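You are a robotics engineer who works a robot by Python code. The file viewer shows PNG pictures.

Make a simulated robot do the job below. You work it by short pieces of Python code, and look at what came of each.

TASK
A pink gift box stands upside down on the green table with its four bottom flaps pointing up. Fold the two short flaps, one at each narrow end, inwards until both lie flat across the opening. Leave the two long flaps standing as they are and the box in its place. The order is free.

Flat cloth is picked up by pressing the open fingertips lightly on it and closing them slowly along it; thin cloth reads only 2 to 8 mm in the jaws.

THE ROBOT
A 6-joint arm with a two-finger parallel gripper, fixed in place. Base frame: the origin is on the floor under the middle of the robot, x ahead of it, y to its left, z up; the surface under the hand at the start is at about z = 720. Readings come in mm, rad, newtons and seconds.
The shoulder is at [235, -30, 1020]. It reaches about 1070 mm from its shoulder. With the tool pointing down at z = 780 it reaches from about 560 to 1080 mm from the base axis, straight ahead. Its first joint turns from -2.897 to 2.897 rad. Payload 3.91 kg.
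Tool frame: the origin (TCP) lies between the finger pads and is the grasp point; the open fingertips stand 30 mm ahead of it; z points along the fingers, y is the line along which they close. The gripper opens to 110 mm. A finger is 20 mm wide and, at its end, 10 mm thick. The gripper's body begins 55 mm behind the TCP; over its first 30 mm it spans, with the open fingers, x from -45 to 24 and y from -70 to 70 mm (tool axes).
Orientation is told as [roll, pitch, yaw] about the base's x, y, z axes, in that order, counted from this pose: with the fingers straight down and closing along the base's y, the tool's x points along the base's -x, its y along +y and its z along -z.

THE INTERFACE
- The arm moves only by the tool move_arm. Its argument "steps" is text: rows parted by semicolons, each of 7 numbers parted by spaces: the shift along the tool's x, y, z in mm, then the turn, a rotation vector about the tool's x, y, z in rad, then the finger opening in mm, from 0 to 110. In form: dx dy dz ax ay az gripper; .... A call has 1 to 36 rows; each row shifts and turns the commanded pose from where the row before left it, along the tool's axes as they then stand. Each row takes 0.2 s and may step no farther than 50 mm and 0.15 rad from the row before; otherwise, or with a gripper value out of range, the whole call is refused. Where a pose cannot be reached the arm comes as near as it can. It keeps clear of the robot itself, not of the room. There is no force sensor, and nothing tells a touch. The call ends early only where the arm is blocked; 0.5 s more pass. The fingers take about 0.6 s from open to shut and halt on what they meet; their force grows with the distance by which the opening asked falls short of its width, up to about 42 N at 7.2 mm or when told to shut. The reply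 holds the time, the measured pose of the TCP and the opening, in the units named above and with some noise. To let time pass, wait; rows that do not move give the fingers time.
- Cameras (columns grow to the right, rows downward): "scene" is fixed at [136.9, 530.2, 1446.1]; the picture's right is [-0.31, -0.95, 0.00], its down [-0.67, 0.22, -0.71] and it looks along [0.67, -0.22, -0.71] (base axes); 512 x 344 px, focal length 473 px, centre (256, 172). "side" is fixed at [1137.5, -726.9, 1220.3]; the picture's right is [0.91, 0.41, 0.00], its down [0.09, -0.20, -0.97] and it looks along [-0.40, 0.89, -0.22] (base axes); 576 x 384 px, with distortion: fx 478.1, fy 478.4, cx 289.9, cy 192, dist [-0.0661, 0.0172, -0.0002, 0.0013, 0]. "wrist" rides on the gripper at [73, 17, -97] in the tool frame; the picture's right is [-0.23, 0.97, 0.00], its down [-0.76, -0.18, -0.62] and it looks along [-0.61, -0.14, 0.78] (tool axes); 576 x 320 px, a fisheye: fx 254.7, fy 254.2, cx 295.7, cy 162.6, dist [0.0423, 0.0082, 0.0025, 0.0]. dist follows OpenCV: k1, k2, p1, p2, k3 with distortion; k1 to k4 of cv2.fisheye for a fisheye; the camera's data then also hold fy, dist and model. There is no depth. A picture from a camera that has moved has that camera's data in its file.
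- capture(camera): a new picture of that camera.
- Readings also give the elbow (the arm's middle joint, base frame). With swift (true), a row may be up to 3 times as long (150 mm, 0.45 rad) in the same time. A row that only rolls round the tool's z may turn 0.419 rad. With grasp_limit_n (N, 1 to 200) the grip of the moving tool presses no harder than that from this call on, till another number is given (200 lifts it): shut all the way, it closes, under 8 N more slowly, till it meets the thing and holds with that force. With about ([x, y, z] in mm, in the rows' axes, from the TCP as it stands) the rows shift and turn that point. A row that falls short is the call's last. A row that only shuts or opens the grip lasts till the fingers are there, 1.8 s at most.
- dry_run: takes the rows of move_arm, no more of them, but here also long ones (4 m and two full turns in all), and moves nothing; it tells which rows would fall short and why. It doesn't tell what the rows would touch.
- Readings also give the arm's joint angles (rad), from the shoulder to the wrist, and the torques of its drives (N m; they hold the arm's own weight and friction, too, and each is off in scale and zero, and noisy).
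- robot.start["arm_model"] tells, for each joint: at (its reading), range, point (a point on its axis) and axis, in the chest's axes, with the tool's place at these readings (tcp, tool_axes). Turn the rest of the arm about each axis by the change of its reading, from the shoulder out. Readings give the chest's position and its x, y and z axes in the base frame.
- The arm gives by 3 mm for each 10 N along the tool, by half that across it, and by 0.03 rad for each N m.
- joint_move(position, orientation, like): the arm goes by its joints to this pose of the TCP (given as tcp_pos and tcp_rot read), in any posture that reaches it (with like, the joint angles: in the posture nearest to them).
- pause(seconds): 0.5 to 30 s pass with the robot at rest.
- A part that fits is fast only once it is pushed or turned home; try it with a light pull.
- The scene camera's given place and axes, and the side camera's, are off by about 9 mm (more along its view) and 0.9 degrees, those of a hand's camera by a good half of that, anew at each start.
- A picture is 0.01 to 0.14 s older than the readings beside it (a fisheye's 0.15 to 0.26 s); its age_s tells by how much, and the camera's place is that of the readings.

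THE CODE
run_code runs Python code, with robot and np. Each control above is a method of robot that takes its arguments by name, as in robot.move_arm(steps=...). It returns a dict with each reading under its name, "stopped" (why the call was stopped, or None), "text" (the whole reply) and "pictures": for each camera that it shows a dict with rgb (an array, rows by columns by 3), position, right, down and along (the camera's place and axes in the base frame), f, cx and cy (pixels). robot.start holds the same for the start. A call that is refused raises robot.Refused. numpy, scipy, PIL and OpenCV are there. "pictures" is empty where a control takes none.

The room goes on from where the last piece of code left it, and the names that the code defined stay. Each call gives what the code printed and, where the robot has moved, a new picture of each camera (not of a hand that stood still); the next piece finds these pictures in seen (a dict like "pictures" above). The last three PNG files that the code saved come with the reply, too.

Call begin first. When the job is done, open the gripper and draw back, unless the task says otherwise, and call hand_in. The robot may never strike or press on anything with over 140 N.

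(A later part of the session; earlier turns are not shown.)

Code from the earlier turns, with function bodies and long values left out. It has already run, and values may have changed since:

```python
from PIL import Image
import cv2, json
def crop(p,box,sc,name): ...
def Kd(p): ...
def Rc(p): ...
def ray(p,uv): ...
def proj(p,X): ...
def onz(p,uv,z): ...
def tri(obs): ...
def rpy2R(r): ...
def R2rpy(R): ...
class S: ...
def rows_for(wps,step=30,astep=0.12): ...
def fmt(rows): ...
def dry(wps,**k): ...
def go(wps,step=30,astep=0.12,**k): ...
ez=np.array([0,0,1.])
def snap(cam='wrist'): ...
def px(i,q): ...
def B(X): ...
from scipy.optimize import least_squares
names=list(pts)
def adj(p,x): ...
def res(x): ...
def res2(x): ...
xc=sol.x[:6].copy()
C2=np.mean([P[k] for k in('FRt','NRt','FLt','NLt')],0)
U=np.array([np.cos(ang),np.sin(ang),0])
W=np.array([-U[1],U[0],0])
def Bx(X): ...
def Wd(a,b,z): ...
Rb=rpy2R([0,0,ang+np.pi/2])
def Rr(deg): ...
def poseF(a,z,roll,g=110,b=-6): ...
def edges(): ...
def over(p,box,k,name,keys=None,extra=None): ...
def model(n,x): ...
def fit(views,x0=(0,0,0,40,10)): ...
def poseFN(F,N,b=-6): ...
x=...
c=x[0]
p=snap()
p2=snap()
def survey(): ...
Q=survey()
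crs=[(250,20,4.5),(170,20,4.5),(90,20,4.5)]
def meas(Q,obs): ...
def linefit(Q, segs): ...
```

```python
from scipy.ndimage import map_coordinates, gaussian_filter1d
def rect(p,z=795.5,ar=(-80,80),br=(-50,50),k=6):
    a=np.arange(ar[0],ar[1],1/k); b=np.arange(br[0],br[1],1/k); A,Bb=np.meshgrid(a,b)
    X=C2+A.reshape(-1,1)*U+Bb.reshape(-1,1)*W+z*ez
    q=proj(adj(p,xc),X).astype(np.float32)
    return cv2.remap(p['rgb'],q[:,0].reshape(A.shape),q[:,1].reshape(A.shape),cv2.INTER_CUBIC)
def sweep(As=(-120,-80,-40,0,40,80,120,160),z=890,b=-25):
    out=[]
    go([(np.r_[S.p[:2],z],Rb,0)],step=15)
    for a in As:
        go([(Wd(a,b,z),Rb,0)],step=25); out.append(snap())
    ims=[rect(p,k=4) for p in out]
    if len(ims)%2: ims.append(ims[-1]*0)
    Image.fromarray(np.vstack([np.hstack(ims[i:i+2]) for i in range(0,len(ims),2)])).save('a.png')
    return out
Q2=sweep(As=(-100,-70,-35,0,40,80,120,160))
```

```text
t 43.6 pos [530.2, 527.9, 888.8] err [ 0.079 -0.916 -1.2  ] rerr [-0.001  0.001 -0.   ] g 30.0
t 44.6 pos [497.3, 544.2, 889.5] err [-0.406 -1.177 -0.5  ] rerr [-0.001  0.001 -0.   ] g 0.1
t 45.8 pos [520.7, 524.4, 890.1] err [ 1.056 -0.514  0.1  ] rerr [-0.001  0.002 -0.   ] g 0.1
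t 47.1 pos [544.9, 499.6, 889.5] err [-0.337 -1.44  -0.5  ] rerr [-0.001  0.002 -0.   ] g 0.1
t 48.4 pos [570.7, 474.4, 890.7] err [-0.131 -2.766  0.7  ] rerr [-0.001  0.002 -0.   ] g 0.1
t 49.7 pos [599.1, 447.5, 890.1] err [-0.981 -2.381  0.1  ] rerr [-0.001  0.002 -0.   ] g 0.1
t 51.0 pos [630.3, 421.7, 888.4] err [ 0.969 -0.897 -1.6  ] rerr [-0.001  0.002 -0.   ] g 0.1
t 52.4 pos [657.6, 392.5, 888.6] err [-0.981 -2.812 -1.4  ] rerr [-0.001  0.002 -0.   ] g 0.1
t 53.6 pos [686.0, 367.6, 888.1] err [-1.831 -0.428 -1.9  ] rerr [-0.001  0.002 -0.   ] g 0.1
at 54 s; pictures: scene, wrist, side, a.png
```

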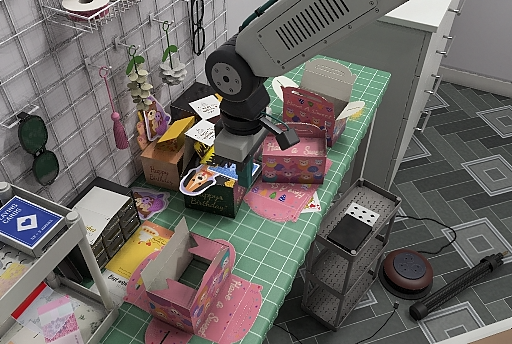

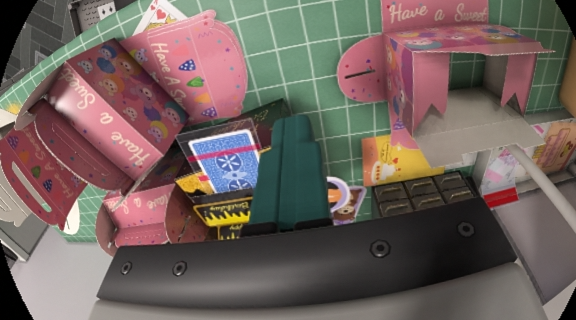

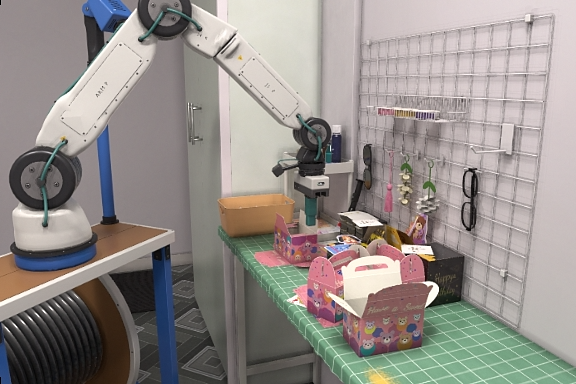

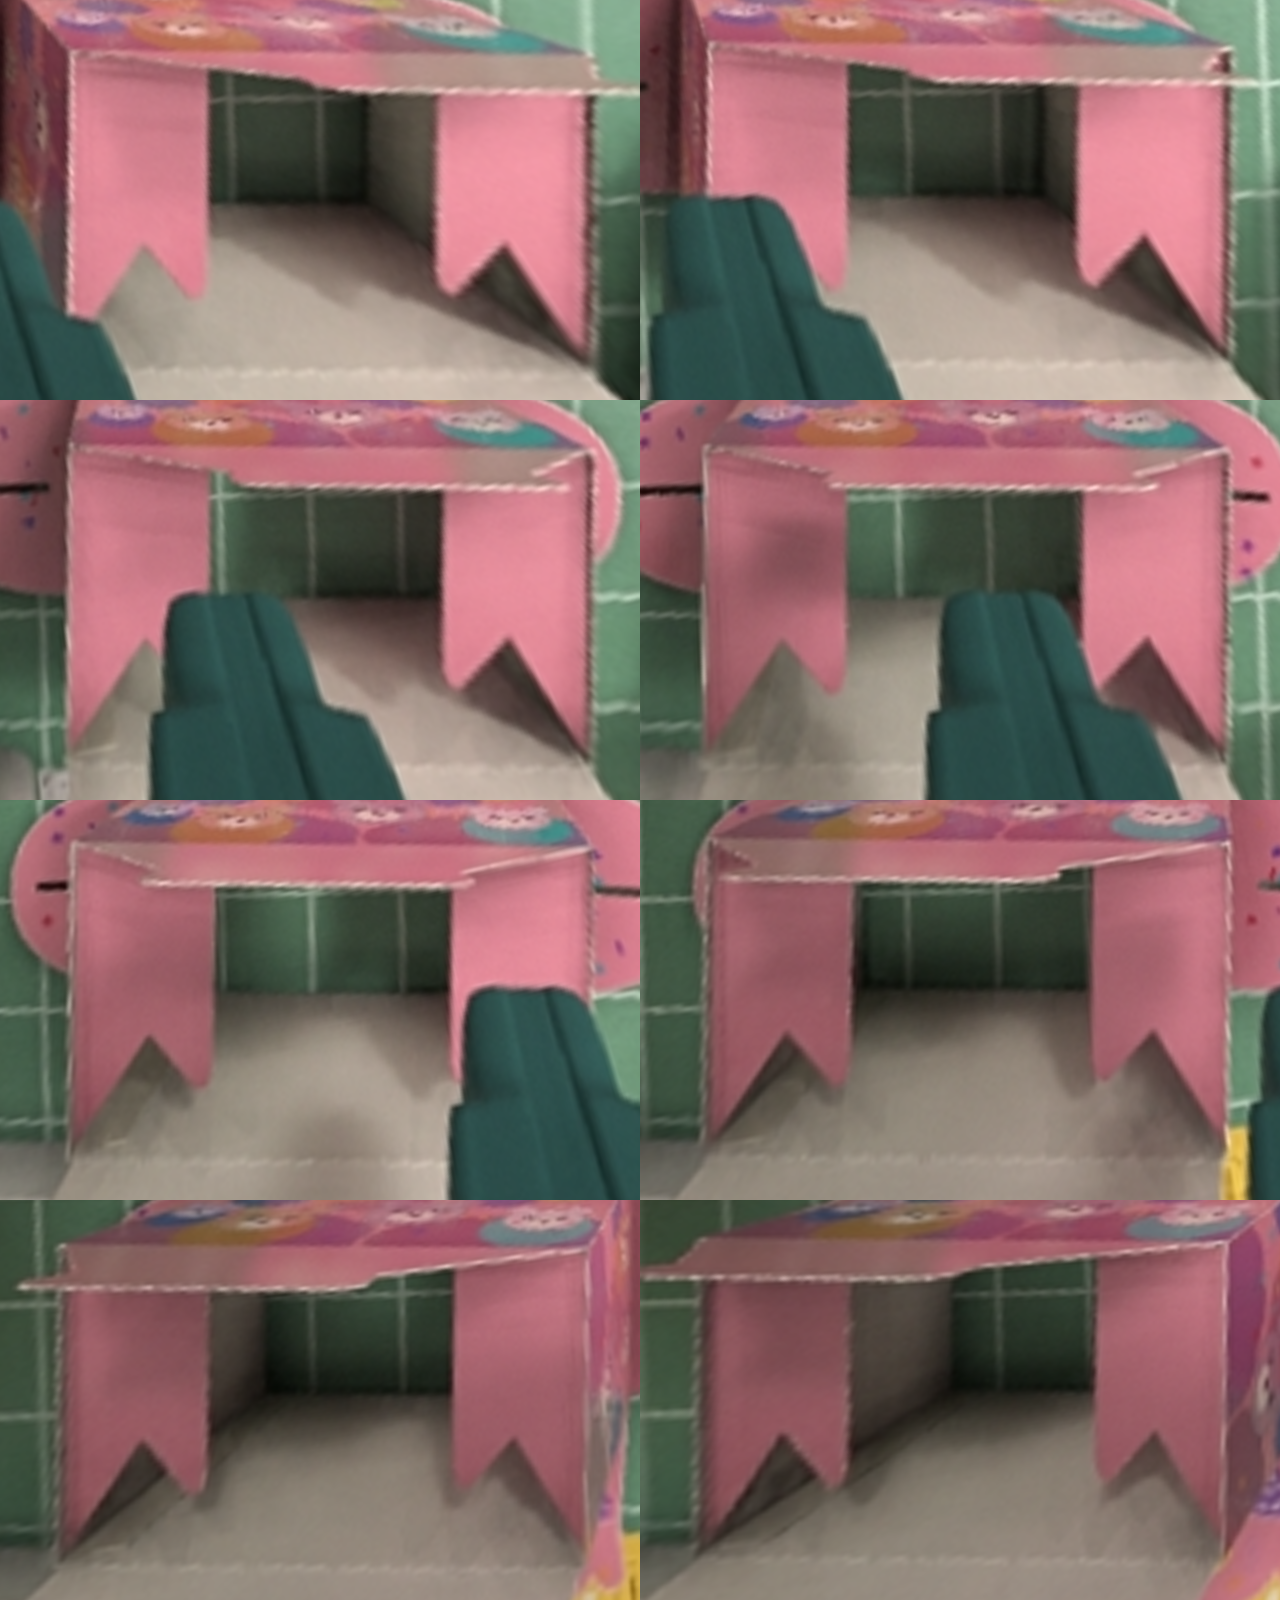

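```python
def analyse(Qs,plot='a.png'):
    k=8; aa=np.arange(-80,80,1/k); rows=[]; strips=[]
    for p in Qs:
        im=rect(p,br=(-22,-6),k=k).astype(float); pr=im.mean(0); strips.append(im[::2])
        cam=Bx(adj(p,xc)['position'])
        red=pr[:,0]-pr[:,1]; lum=pr[:,1]+pr[:,2]
        def pk(sig,lo,hi):
            m=np.where((aa>lo)&(aa<hi))[0]; return aa[m[np.argmax(sig[m])]]
        dR=gaussian_filter1d(pr[:,0],4,order=1); L=-gaussian_filter1d(lum,4,order=2)
        rows.append([cam[0],cam[2],pk(L,-67,-59),pk(-dR,-34,-22),pk(dR,25,40),pk(L,64,71)])
    rows=np.array(rows); print(rows)
    Image.fromarray(np.vstack(strips).astype(np.uint8)).save(plot)
    T=lambda j:(rows[:,j]-rows[:,0])/(rows[:,1]-795.5)
    for nm,h,e in(('N',2,3),('F',5,4)):
        fh=np.polyfit(T(h),rows[:,h],1); fe=np.polyfit(T(e),rows[:,e],1)
        rel=np.polyfit(T(e),rows[:,e]-rows[:,h]+fh[0]*(T(h)-T(e)),1)
        print(nm,'hinge dz,a',fh,'edge dz,a',fe,'rel',rel,'tilt deg (+ up)',np.degrees(np.arctan2(rel[0],abs(rel[1]))))
analyse(Q2)
crop(seen['scene'],(120,205,260,344),7,'b.png'); crop(seen['side'],(260,195,335,275),11,'c.png')
```

```text
[[-116.748  980.572  -62.25   -28.125   29.25    65.   ]
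 [ -85.302  980.472  -62.75   -28.25    29.375   68.25 ]
 [ -50.446  981.073  -62.625  -27.75    30.625   68.625]
 [ -16.424  981.371  -63.625  -28.5     30.625   67.625]
 [  24.529  979.672  -62.375  -26.375   32.75    68.25 ]
 [  64.296  978.272  -63.875  -27.      33.      67.   ]
 [ 103.674  979.171  -65.5    -28.      33.25    66.625]
 [ 142.998  978.869  -65.875  -27.625   33.875   66.   ]]
N hinge dz,a [  2.427 -62.658] edge dz,a [ -0.52  -27.806] rel [-2.946 34.852] tilt deg (+ up) -4.831447741249438
F hinge dz,a [ 0.434 67.034] edge dz,a [-3.636 32.045] rel [ -4.04  -34.993] tilt deg (+ up) -6.585724786403565
at 54 s; pictures: a.png, b.png, c.png
```

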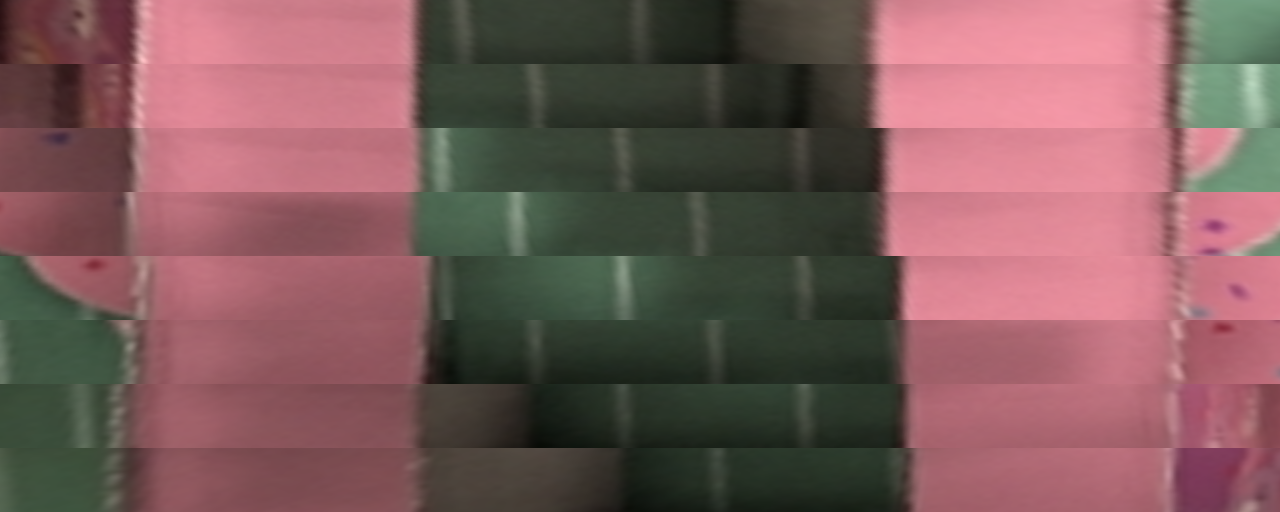

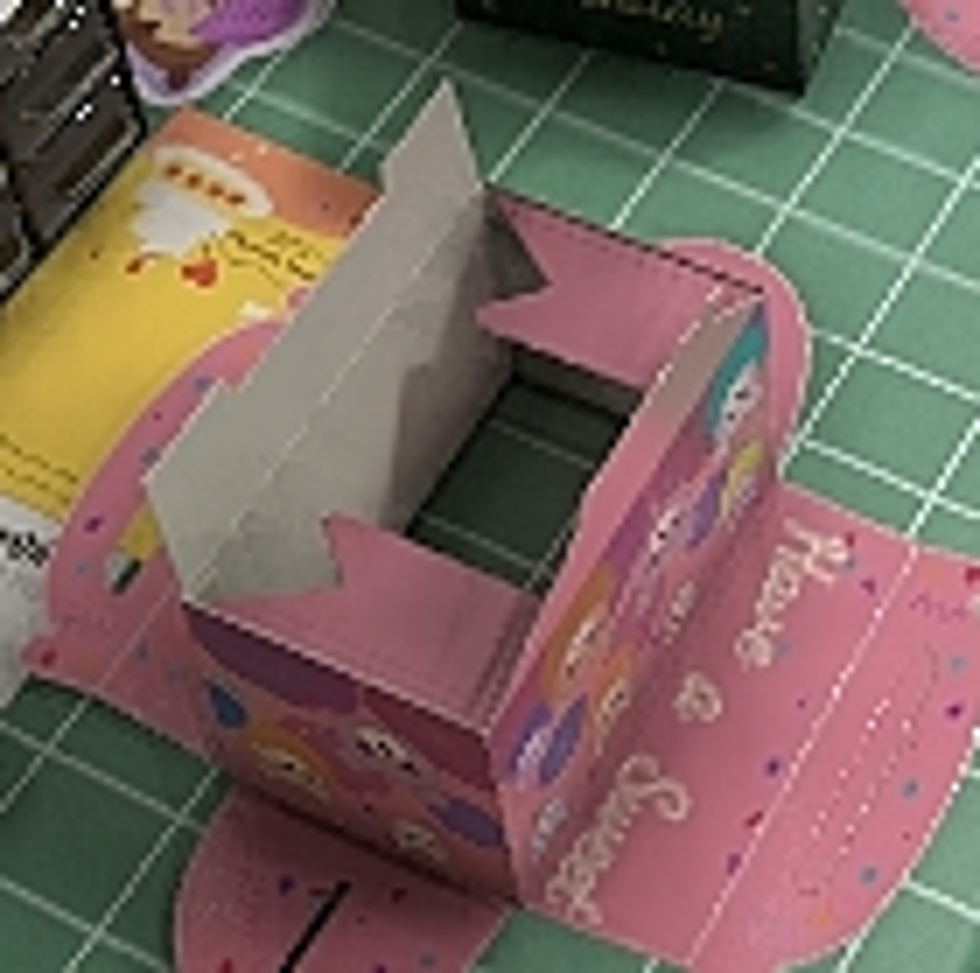

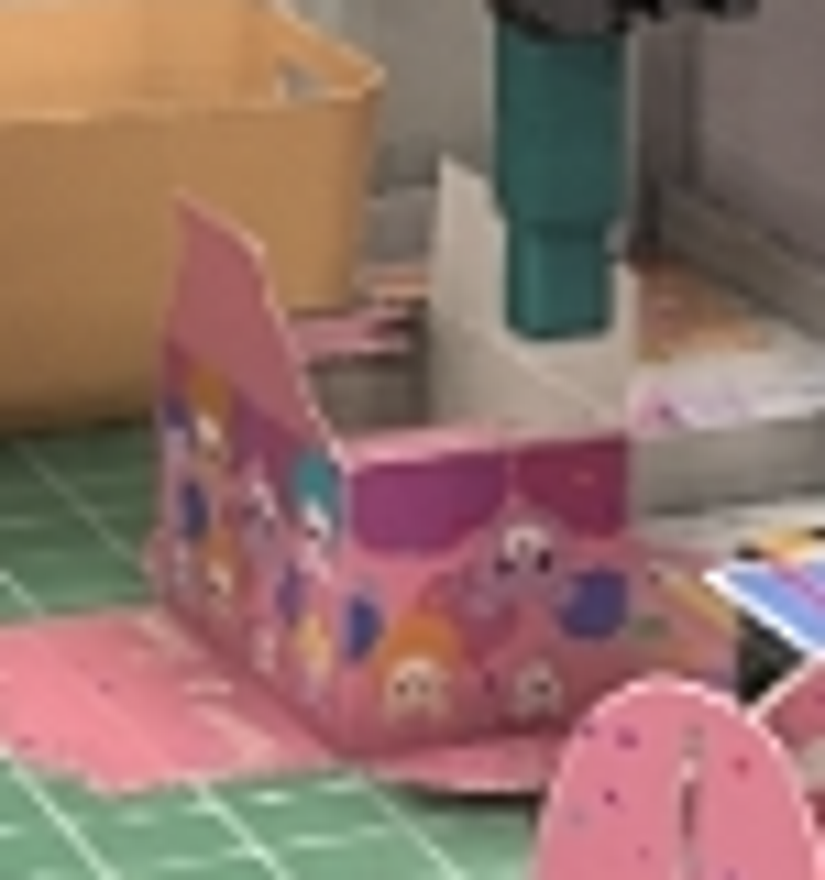

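```python
Rl=Rr(-50); dirv=np.array([np.sin(np.radians(50)),-np.cos(np.radians(50))]); nv=np.array([-dirv[1],dirv[0]])
def poseL(E,b=-11,g=110): return (Wd(E[0],b,E[1])-Rl@np.array([0,g/2,30]),Rl,g)
edgeF=np.array([32.,790.5])
E1=edgeF+8*dirv-8*nv
E0=E1-50*dirv
wps=[(np.r_[S.p[:2],950],Rb,110),(Wd(30,-30,960),Rb,110),poseL(E0+[0,70],b=-20),poseL(E0+[0,35]),poseL(E0),poseL(E1)]
print(E0,E1); dry(wps)
```

```text
[ -5.316 811.369] [ 32.986 779.229]
every row is in reach
at 54 s; pictures: scene, wrist, side
```

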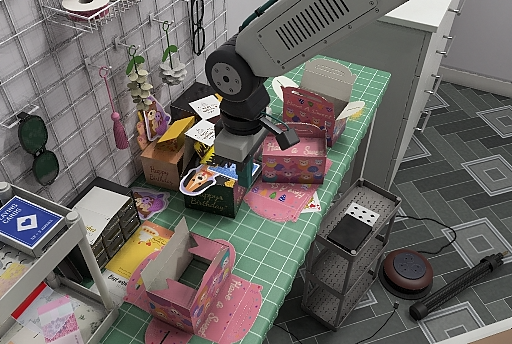

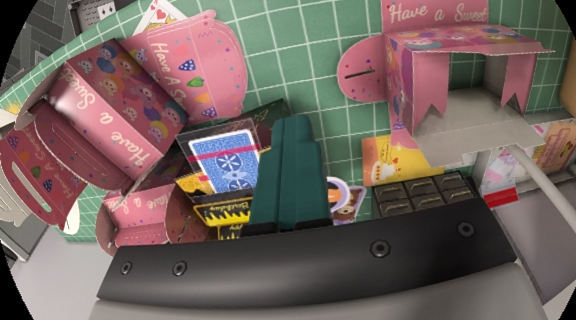

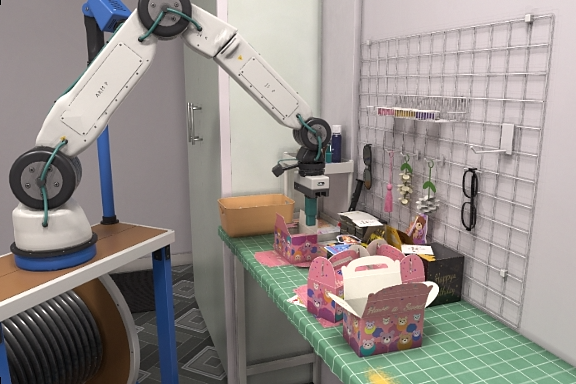

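```python
go(wps[:3],step=25,astep=0.08); go(wps[3:4],step=8); edges()
def look():
    p=snap(); crop(p,(170,0,576,250),3,'a.png')
    crop(robot.capture(camera='side')['pictures']['side'],(240,150,345,275),8,'b.png')
    crop(robot.capture(camera='scene')['pictures']['scene'],(40,150,280,344),4.5,'c.png'); return p
p=look()
```

```text
t 58.6 pos [578.8, 476.0, 942.6] err [-0.601 -0.009 -0.185] rerr [-0.002 -0.003 -0.   ] g 110.1
t 60.0 pos [585.2, 482.1, 907.1] err [-0.34  -0.491 -0.685] rerr [-0.002 -0.003 -0.   ] g 110.1
F edge [ 65.172 -11.577 930.023] N edge [ -5.402 -11.468 845.517] g 110.1
at 61 s; pictures: scene, wrist, side, a.png, b.png, c.png
```

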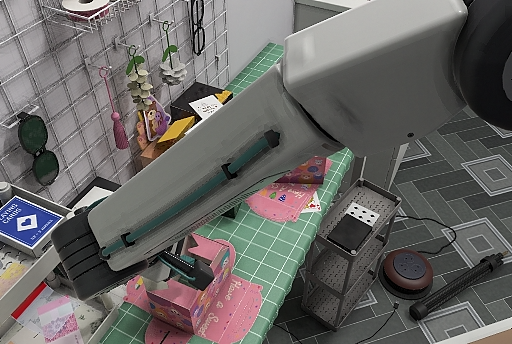

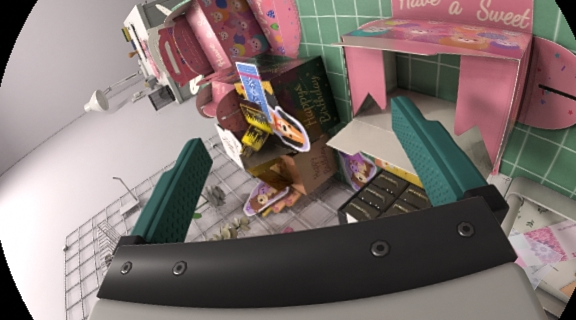

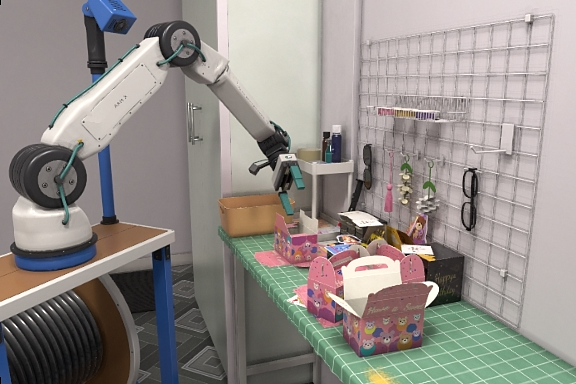

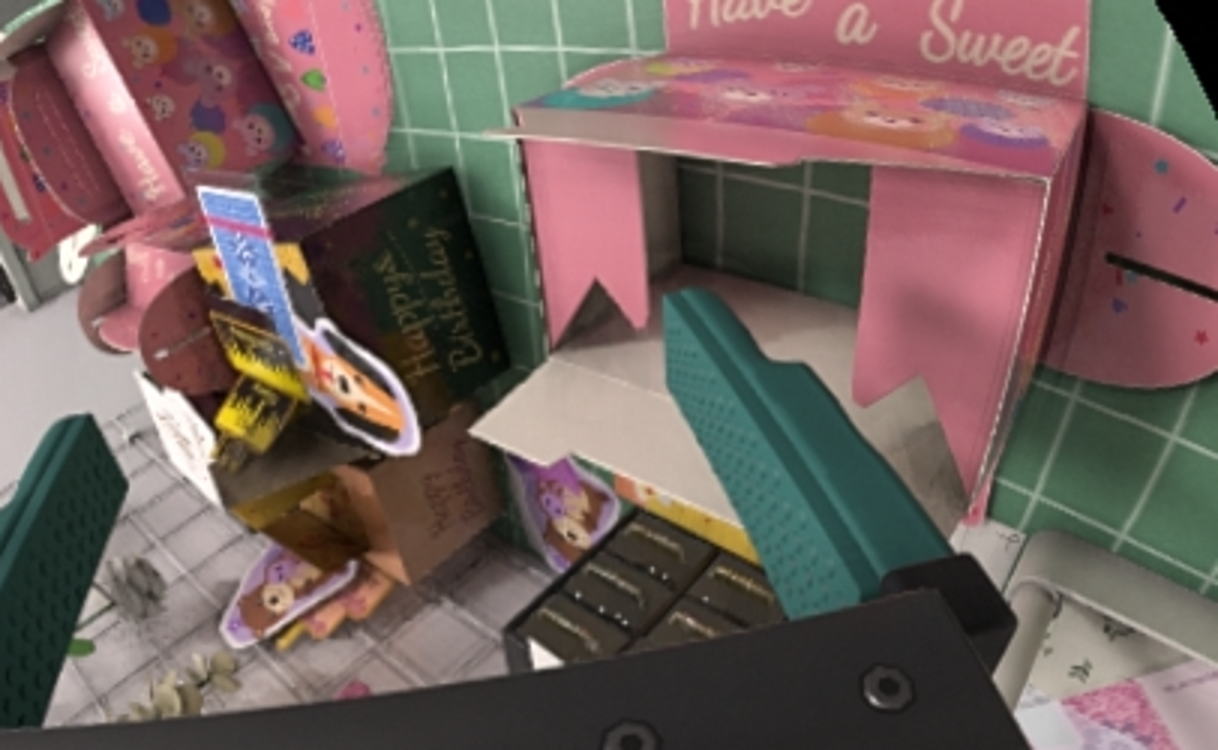

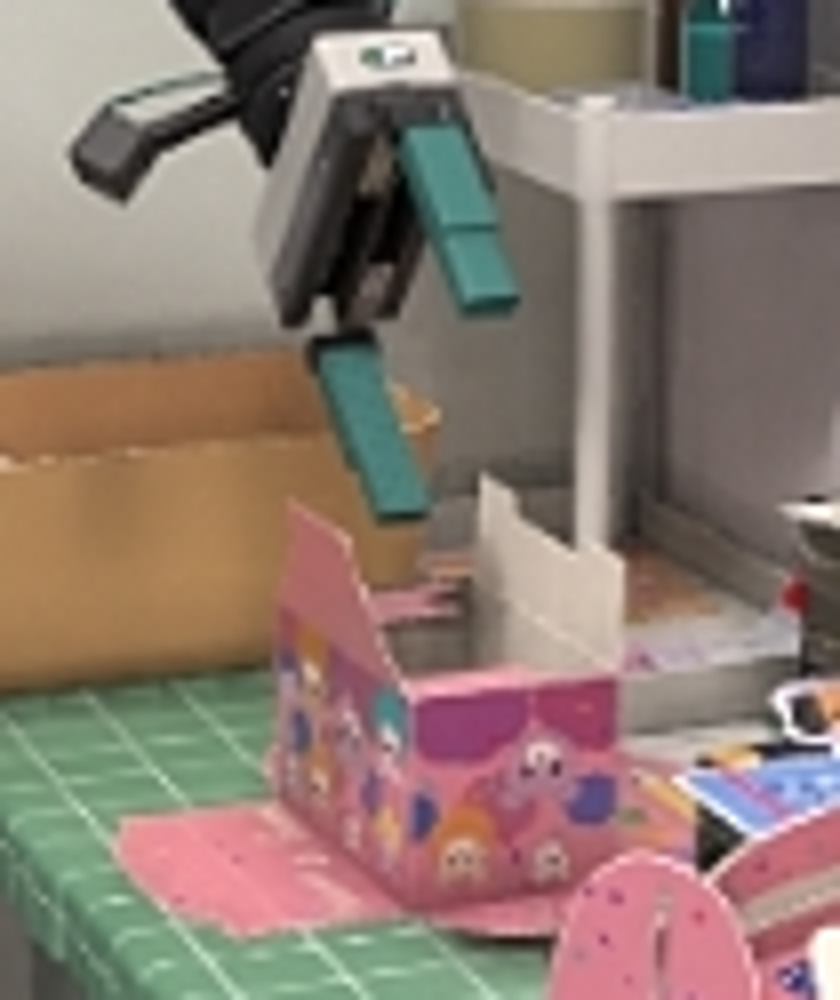

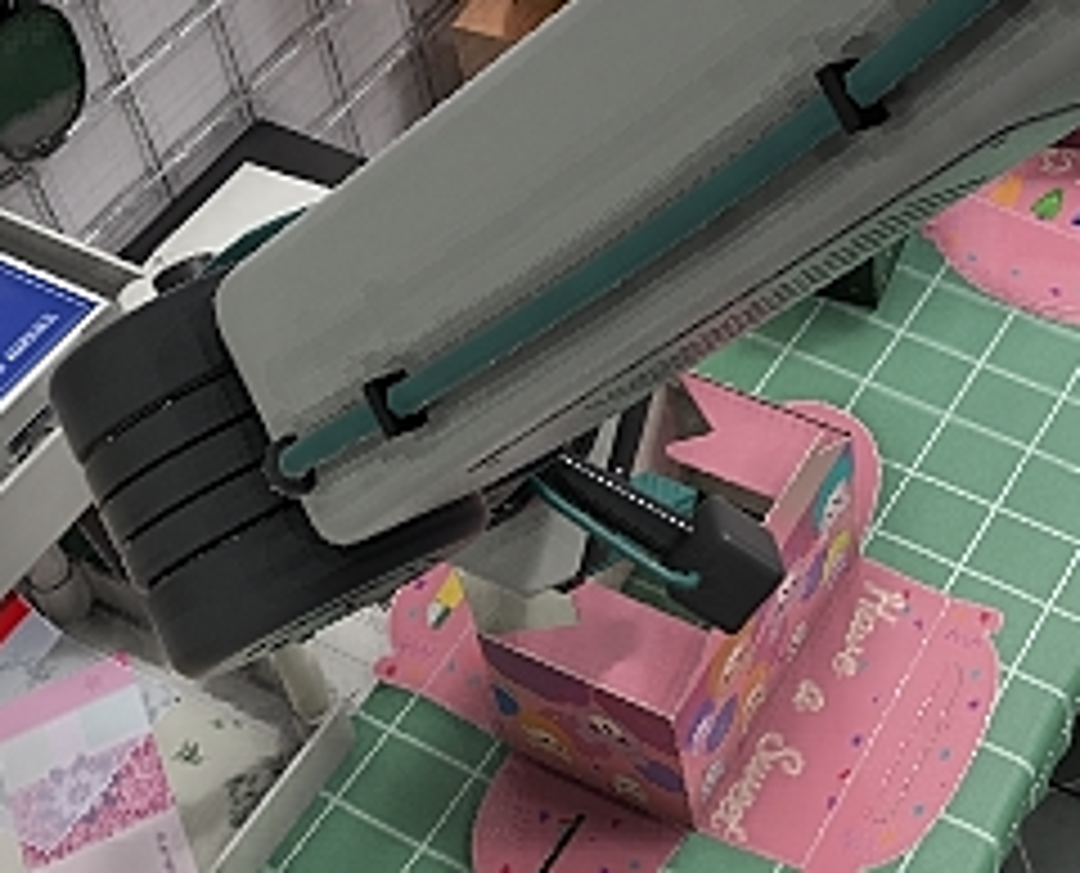

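```python
go([poseL(E0,b=-8)],step=6); go([poseL(E1-14*dirv,b=-8)],step=5); edges(); p=look()
```

```text
t 62.6 pos [585.8, 484.5, 873.8] err [-1.786 -0.284  1.015] rerr [-0.001 -0.004 -0.   ] g 110.1
t 64.5 pos [607.3, 466.8, 848.7] err [-0.452  0.827 -0.944] rerr [ 0.001 -0.002 -0.   ] g 110.1
F edge [ 92.002  -7.827 871.765] N edge [ 21.343  -7.647 787.329] g 110.1
at 66 s; pictures: scene, wrist, side, a.png, b.png, c.png
```

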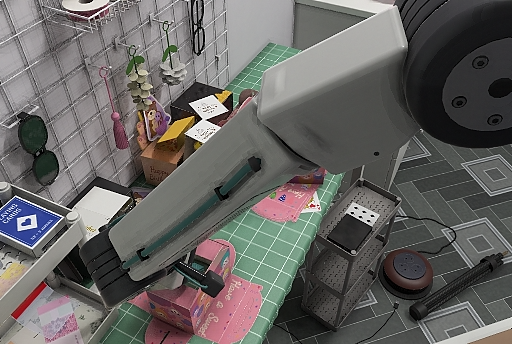

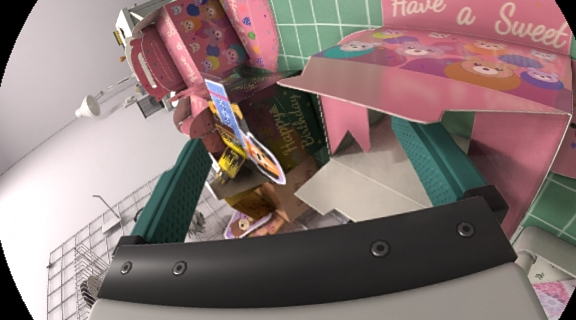

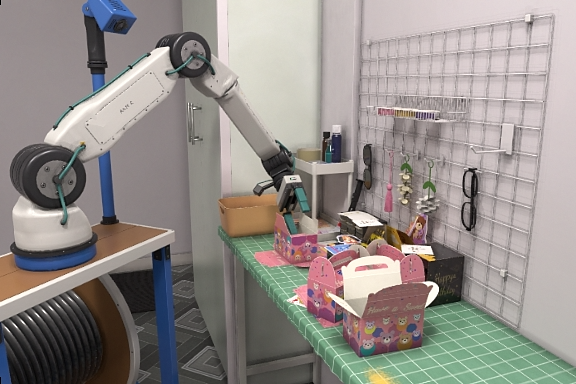

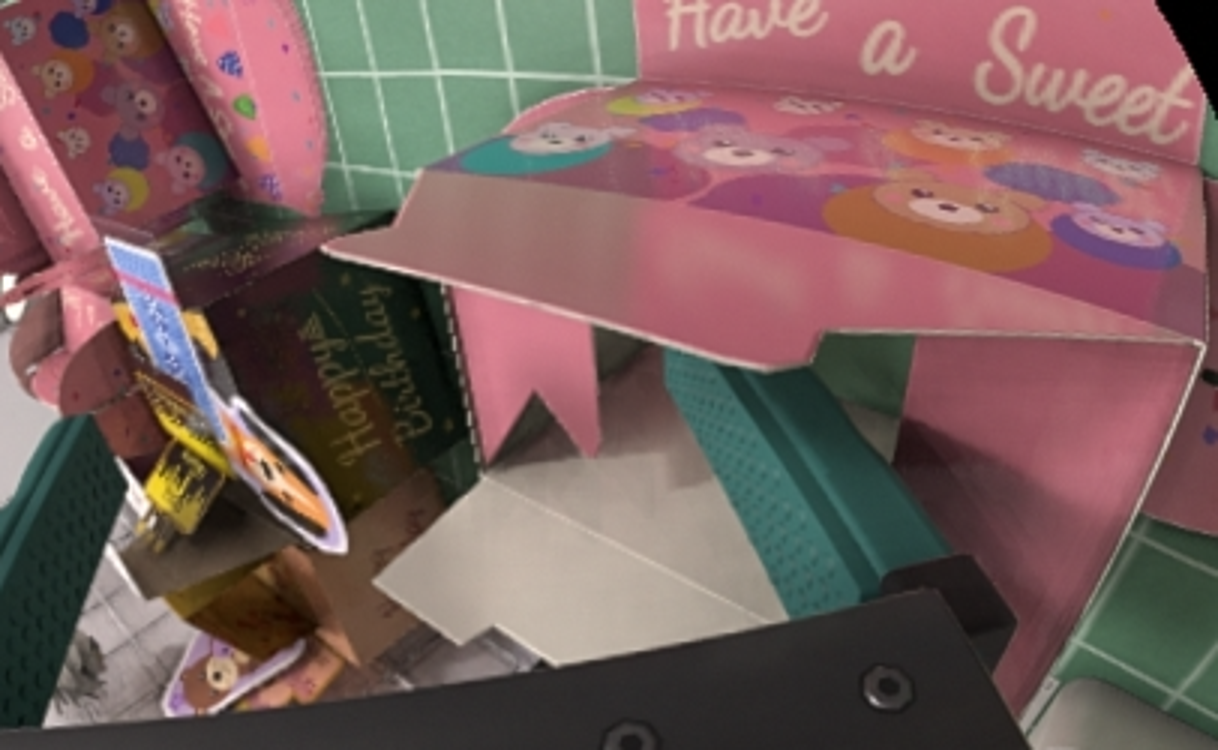

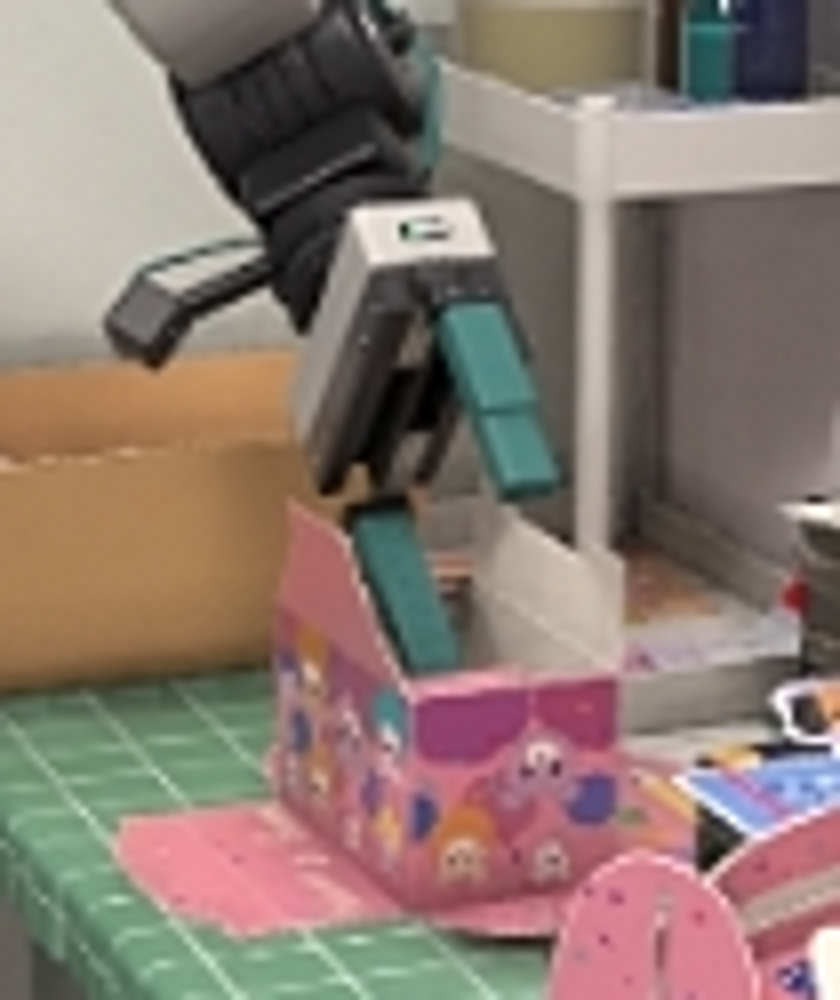

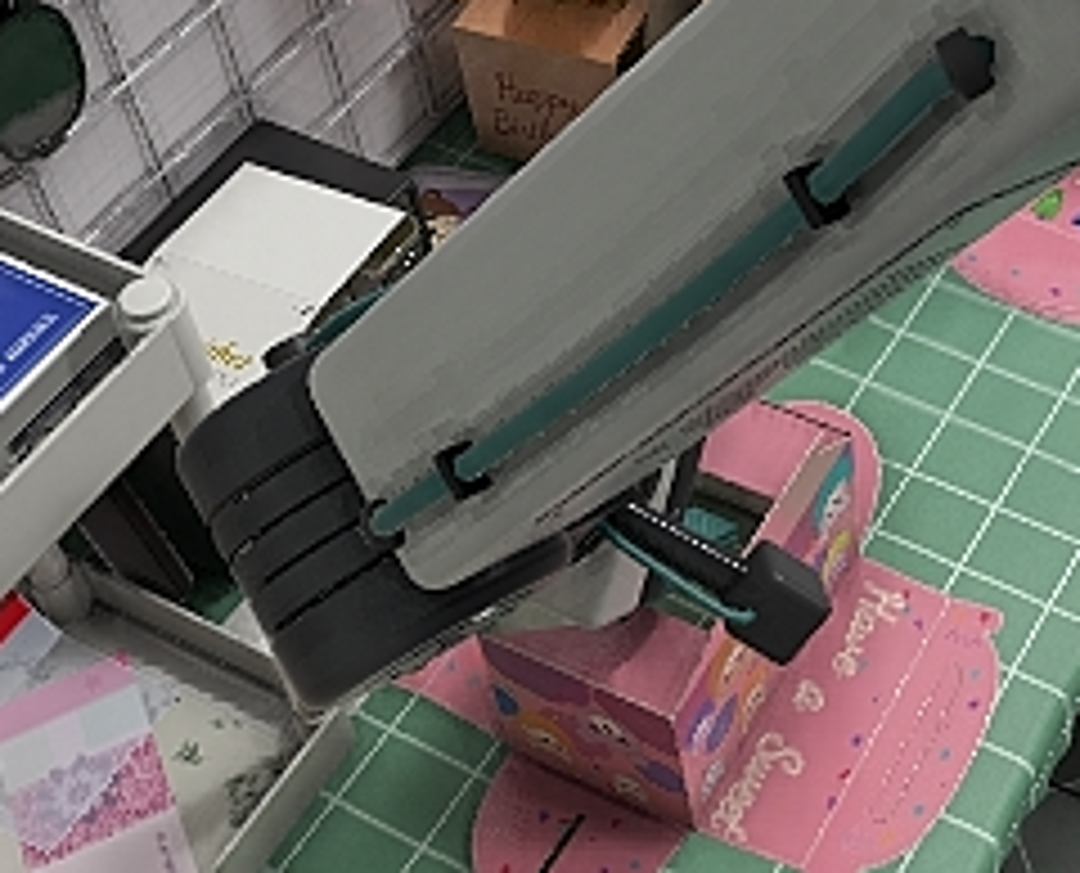

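```python
def rr(p):
    im=rect(p,ar=(10,80),br=(-15,50),k=8).copy()
    for a in range(20,80,10): cv2.line(im,((a-10)*8,0),((a-10)*8,15),(255,255,0),1)
    for b in range(-10,50,10): cv2.line(im,(0,(b+15)*8),(15,(b+15)*8),(255,255,0),1)
    return im
L=[];Sd=[]
def step(E):
    go([poseL(E,b=-8)],step=1.5); edges(); L.append(snap()); Sd.append(robot.capture(camera='side')['pictures']['side'])
def show(n=4):
    ims=[rr(p) for p in L[-n:]]
    while len(ims)<4: ims.append(ims[0]*0)
    Image.fromarray(np.vstack([np.hstack(ims[:2]),np.hstack(ims[2:])])).save('a.png')
    Image.fromarray(np.hstack([cv2.resize(q['rgb'][205:272,268:325],None,fx=6,fy=6,interpolation=cv2.INTER_CUBIC) for q in Sd[-n:]])).save('b.png')
go([poseL((30,781),b=-8)],step=3)
for z in (780.5,784,786,787.5): step((37,z))
show()
```

```text
t 66.6 pos [612.6, 461.4, 843.3] err [-0.811  0.705  0.884] rerr [-0.002 -0.003 -0.   ] g 110.1
t 67.9 pos [617.2, 456.6, 841.1] err [-1.33   0.68  -0.816] rerr [-0.    -0.002  0.001] g 110.1
F edge [106.13   -8.378 864.165] N edge [ 35.472  -8.354 779.729] g 110.1
t 70.0 pos [617.6, 456.0, 844.7] err [-0.93   0.08  -0.716] rerr [-0.    -0.002  0.001] g 110.1
F edge [106.905  -8.476 867.665] N edge [ 36.247  -8.452 783.229] g 110.1
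t 71.6 pos [616.7, 456.8, 847.8] err [-1.83   0.88   0.384] rerr [-0.    -0.002  0.001] g 110.1
F edge [105.77   -8.578 870.765] N edge [ 35.111  -8.554 786.329] g 110.1
t 73.1 pos [618.4, 456.8, 847.6] err [-0.13   0.88  -1.316] rerr [-0.    -0.002  0.001] g 110.1
F edge [107.013  -7.418 870.465] N edge [ 36.354  -7.394 786.029] g 110.1
at 74 s; pictures: scene, wrist, side, a.png, b.png
```

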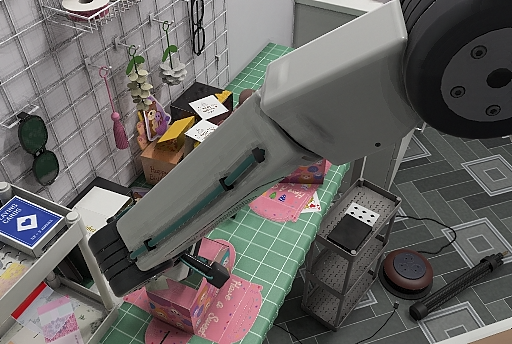

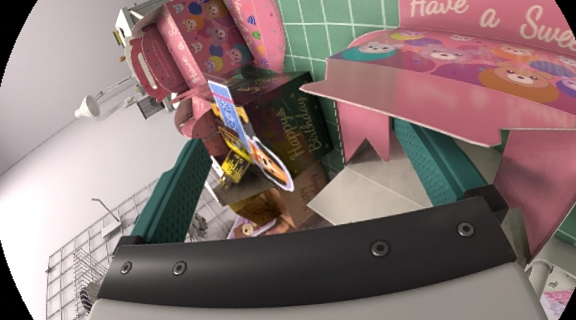

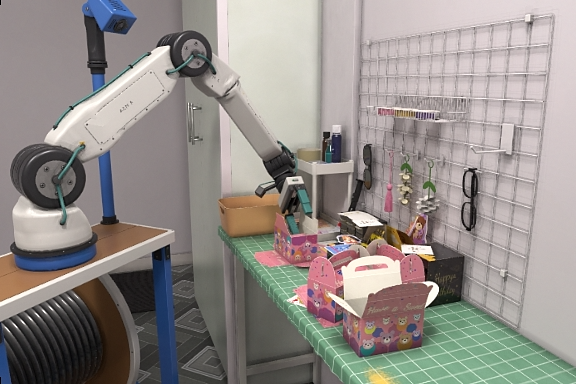

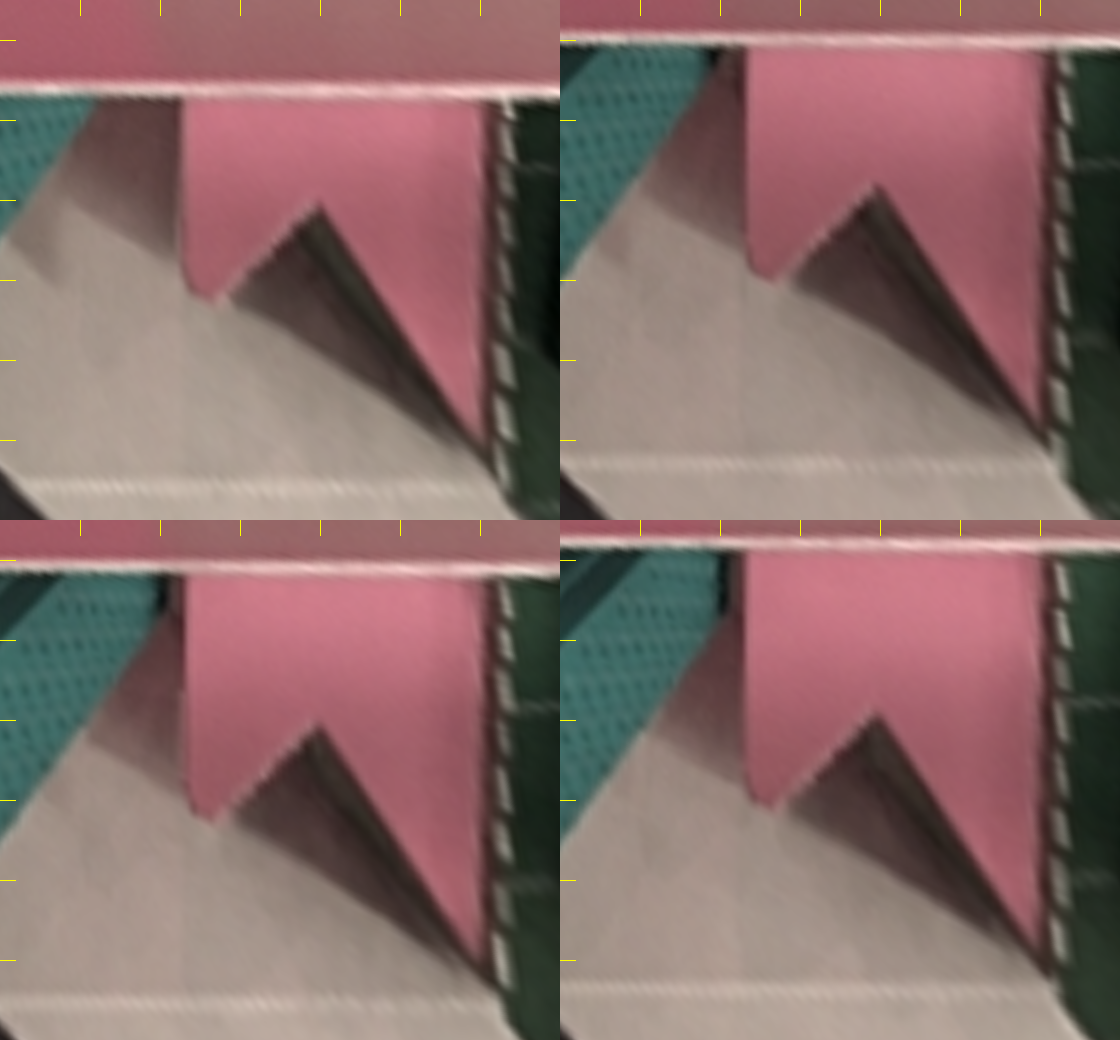

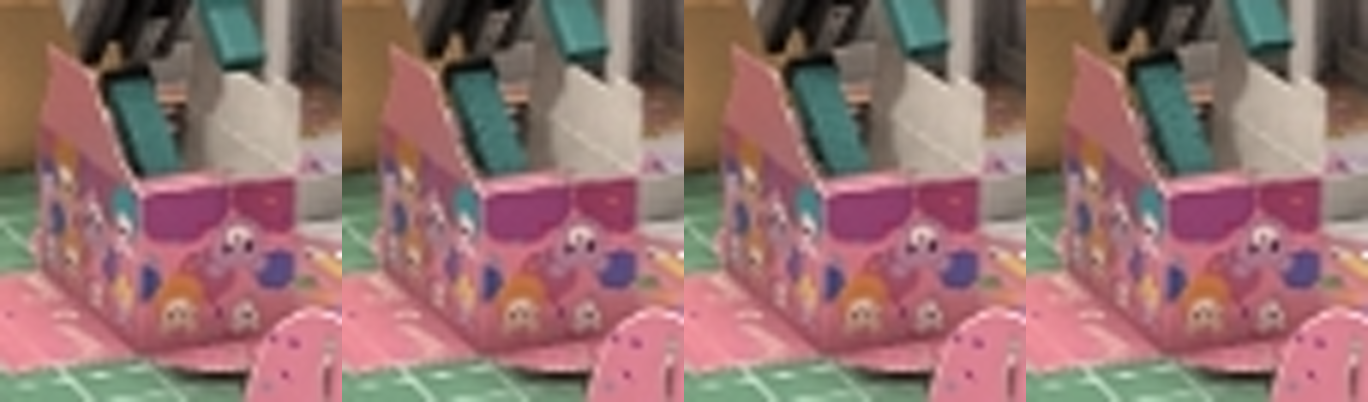

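```python
for E in [(39,787),(39,789),(39,790.5),(39,792)]: step(E)
show()
```

```text
t 74.8 pos [619.2, 455.3, 847.5] err [-0.792  0.744 -0.916] rerr [-0.    -0.002  0.001] g 110.1
F edge [108.689  -8.043 870.465] N edge [ 38.031  -8.018 786.029] g 110.1
t 76.6 pos [618.2, 455.3, 848.4] err [-1.792  0.744 -2.016] rerr [-0.    -0.002  0.001] g 110.1
F edge [107.89   -8.652 871.365] N edge [ 37.231  -8.627 786.929] g 110.1
t 78.1 pos [619.5, 454.4, 851.0] err [-0.492 -0.156 -0.916] rerr [-0.    -0.002  0.001] g 110.1
F edge [109.381  -8.491 873.965] N edge [ 38.723  -8.467 789.529] g 110.1
t 79.6 pos [618.1, 453.7, 853.3] err [-1.892 -0.856 -0.116] rerr [-0.    -0.002  0.001] g 110.1
F edge [108.981  -9.822 876.065] N edge [ 38.323  -9.797 791.629] g 110.1
at 81 s; pictures: scene, wrist, side, a.png, b.png
```

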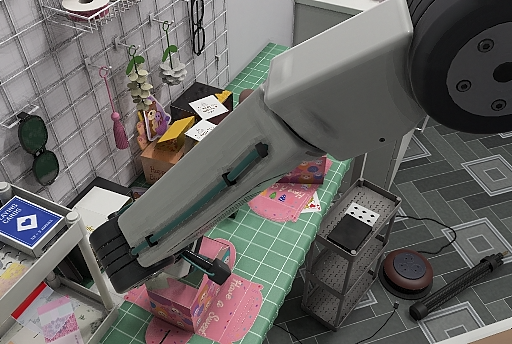

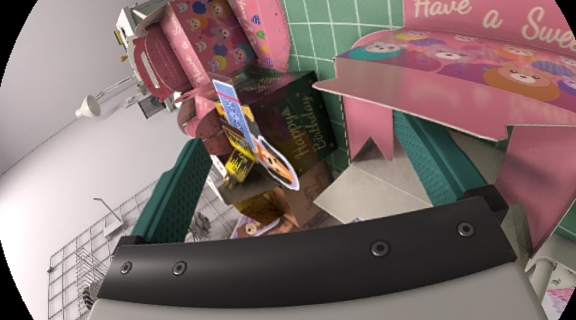

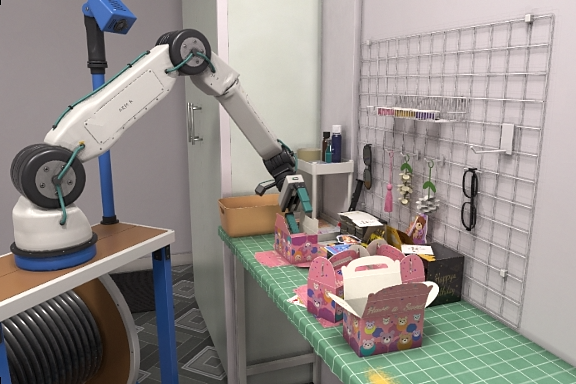

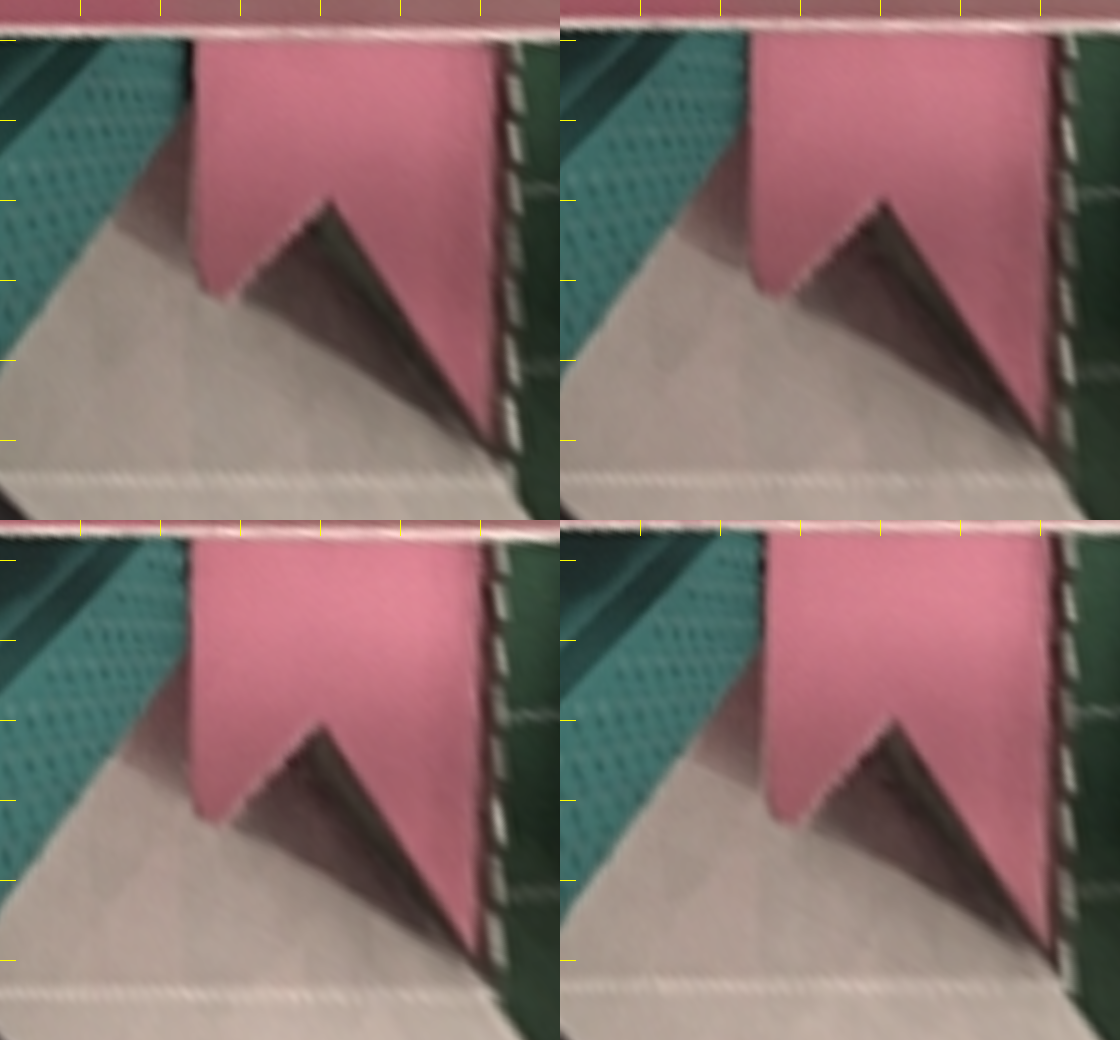

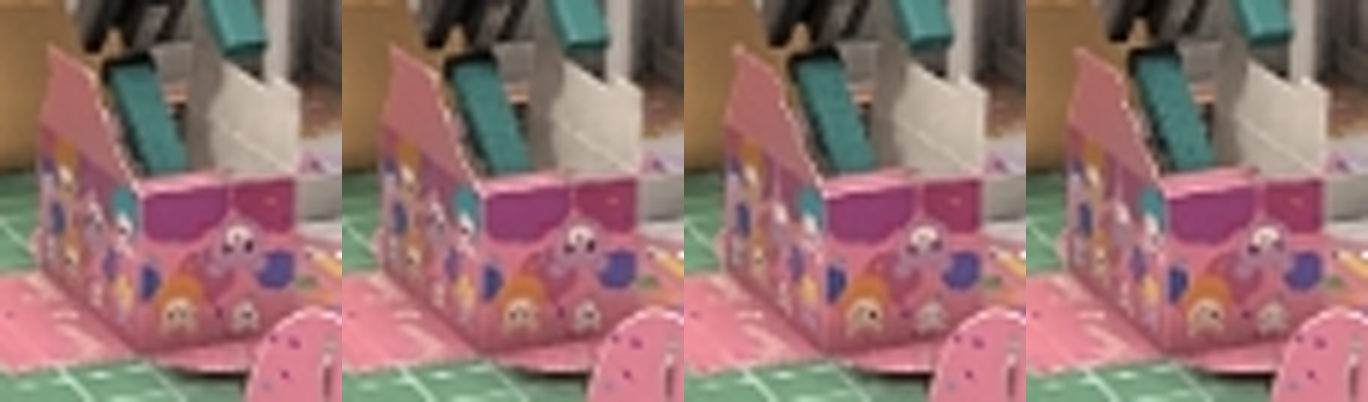

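```python
step((39,793.3))
go([poseL((35,789),b=-8)],step=1.5); step((26,790))
show(3)
```

```text
t 81.3 pos [619.4, 454.6, 854.4] err [-0.592  0.044 -0.316] rerr [-0.    -0.002  0.001] g 110.1
F edge [109.176  -8.272 877.465] N edge [ 38.518  -8.248 793.029] g 110.1
t 83.4 pos [615.1, 456.9, 849.4] err [-1.968 -0.384 -1.016] rerr [-0.    -0.002  0.001] g 110.1
t 85.1 pos [608.9, 463.3, 851.9] err [-1.586 -0.123  0.484] rerr [-0.    -0.002  0.001] g 110.1
F edge [ 95.915  -9.155 874.865] N edge [ 25.257  -9.131 790.429] g 110.1
at 86 s; pictures: scene, wrist, side, a.png, b.png
```

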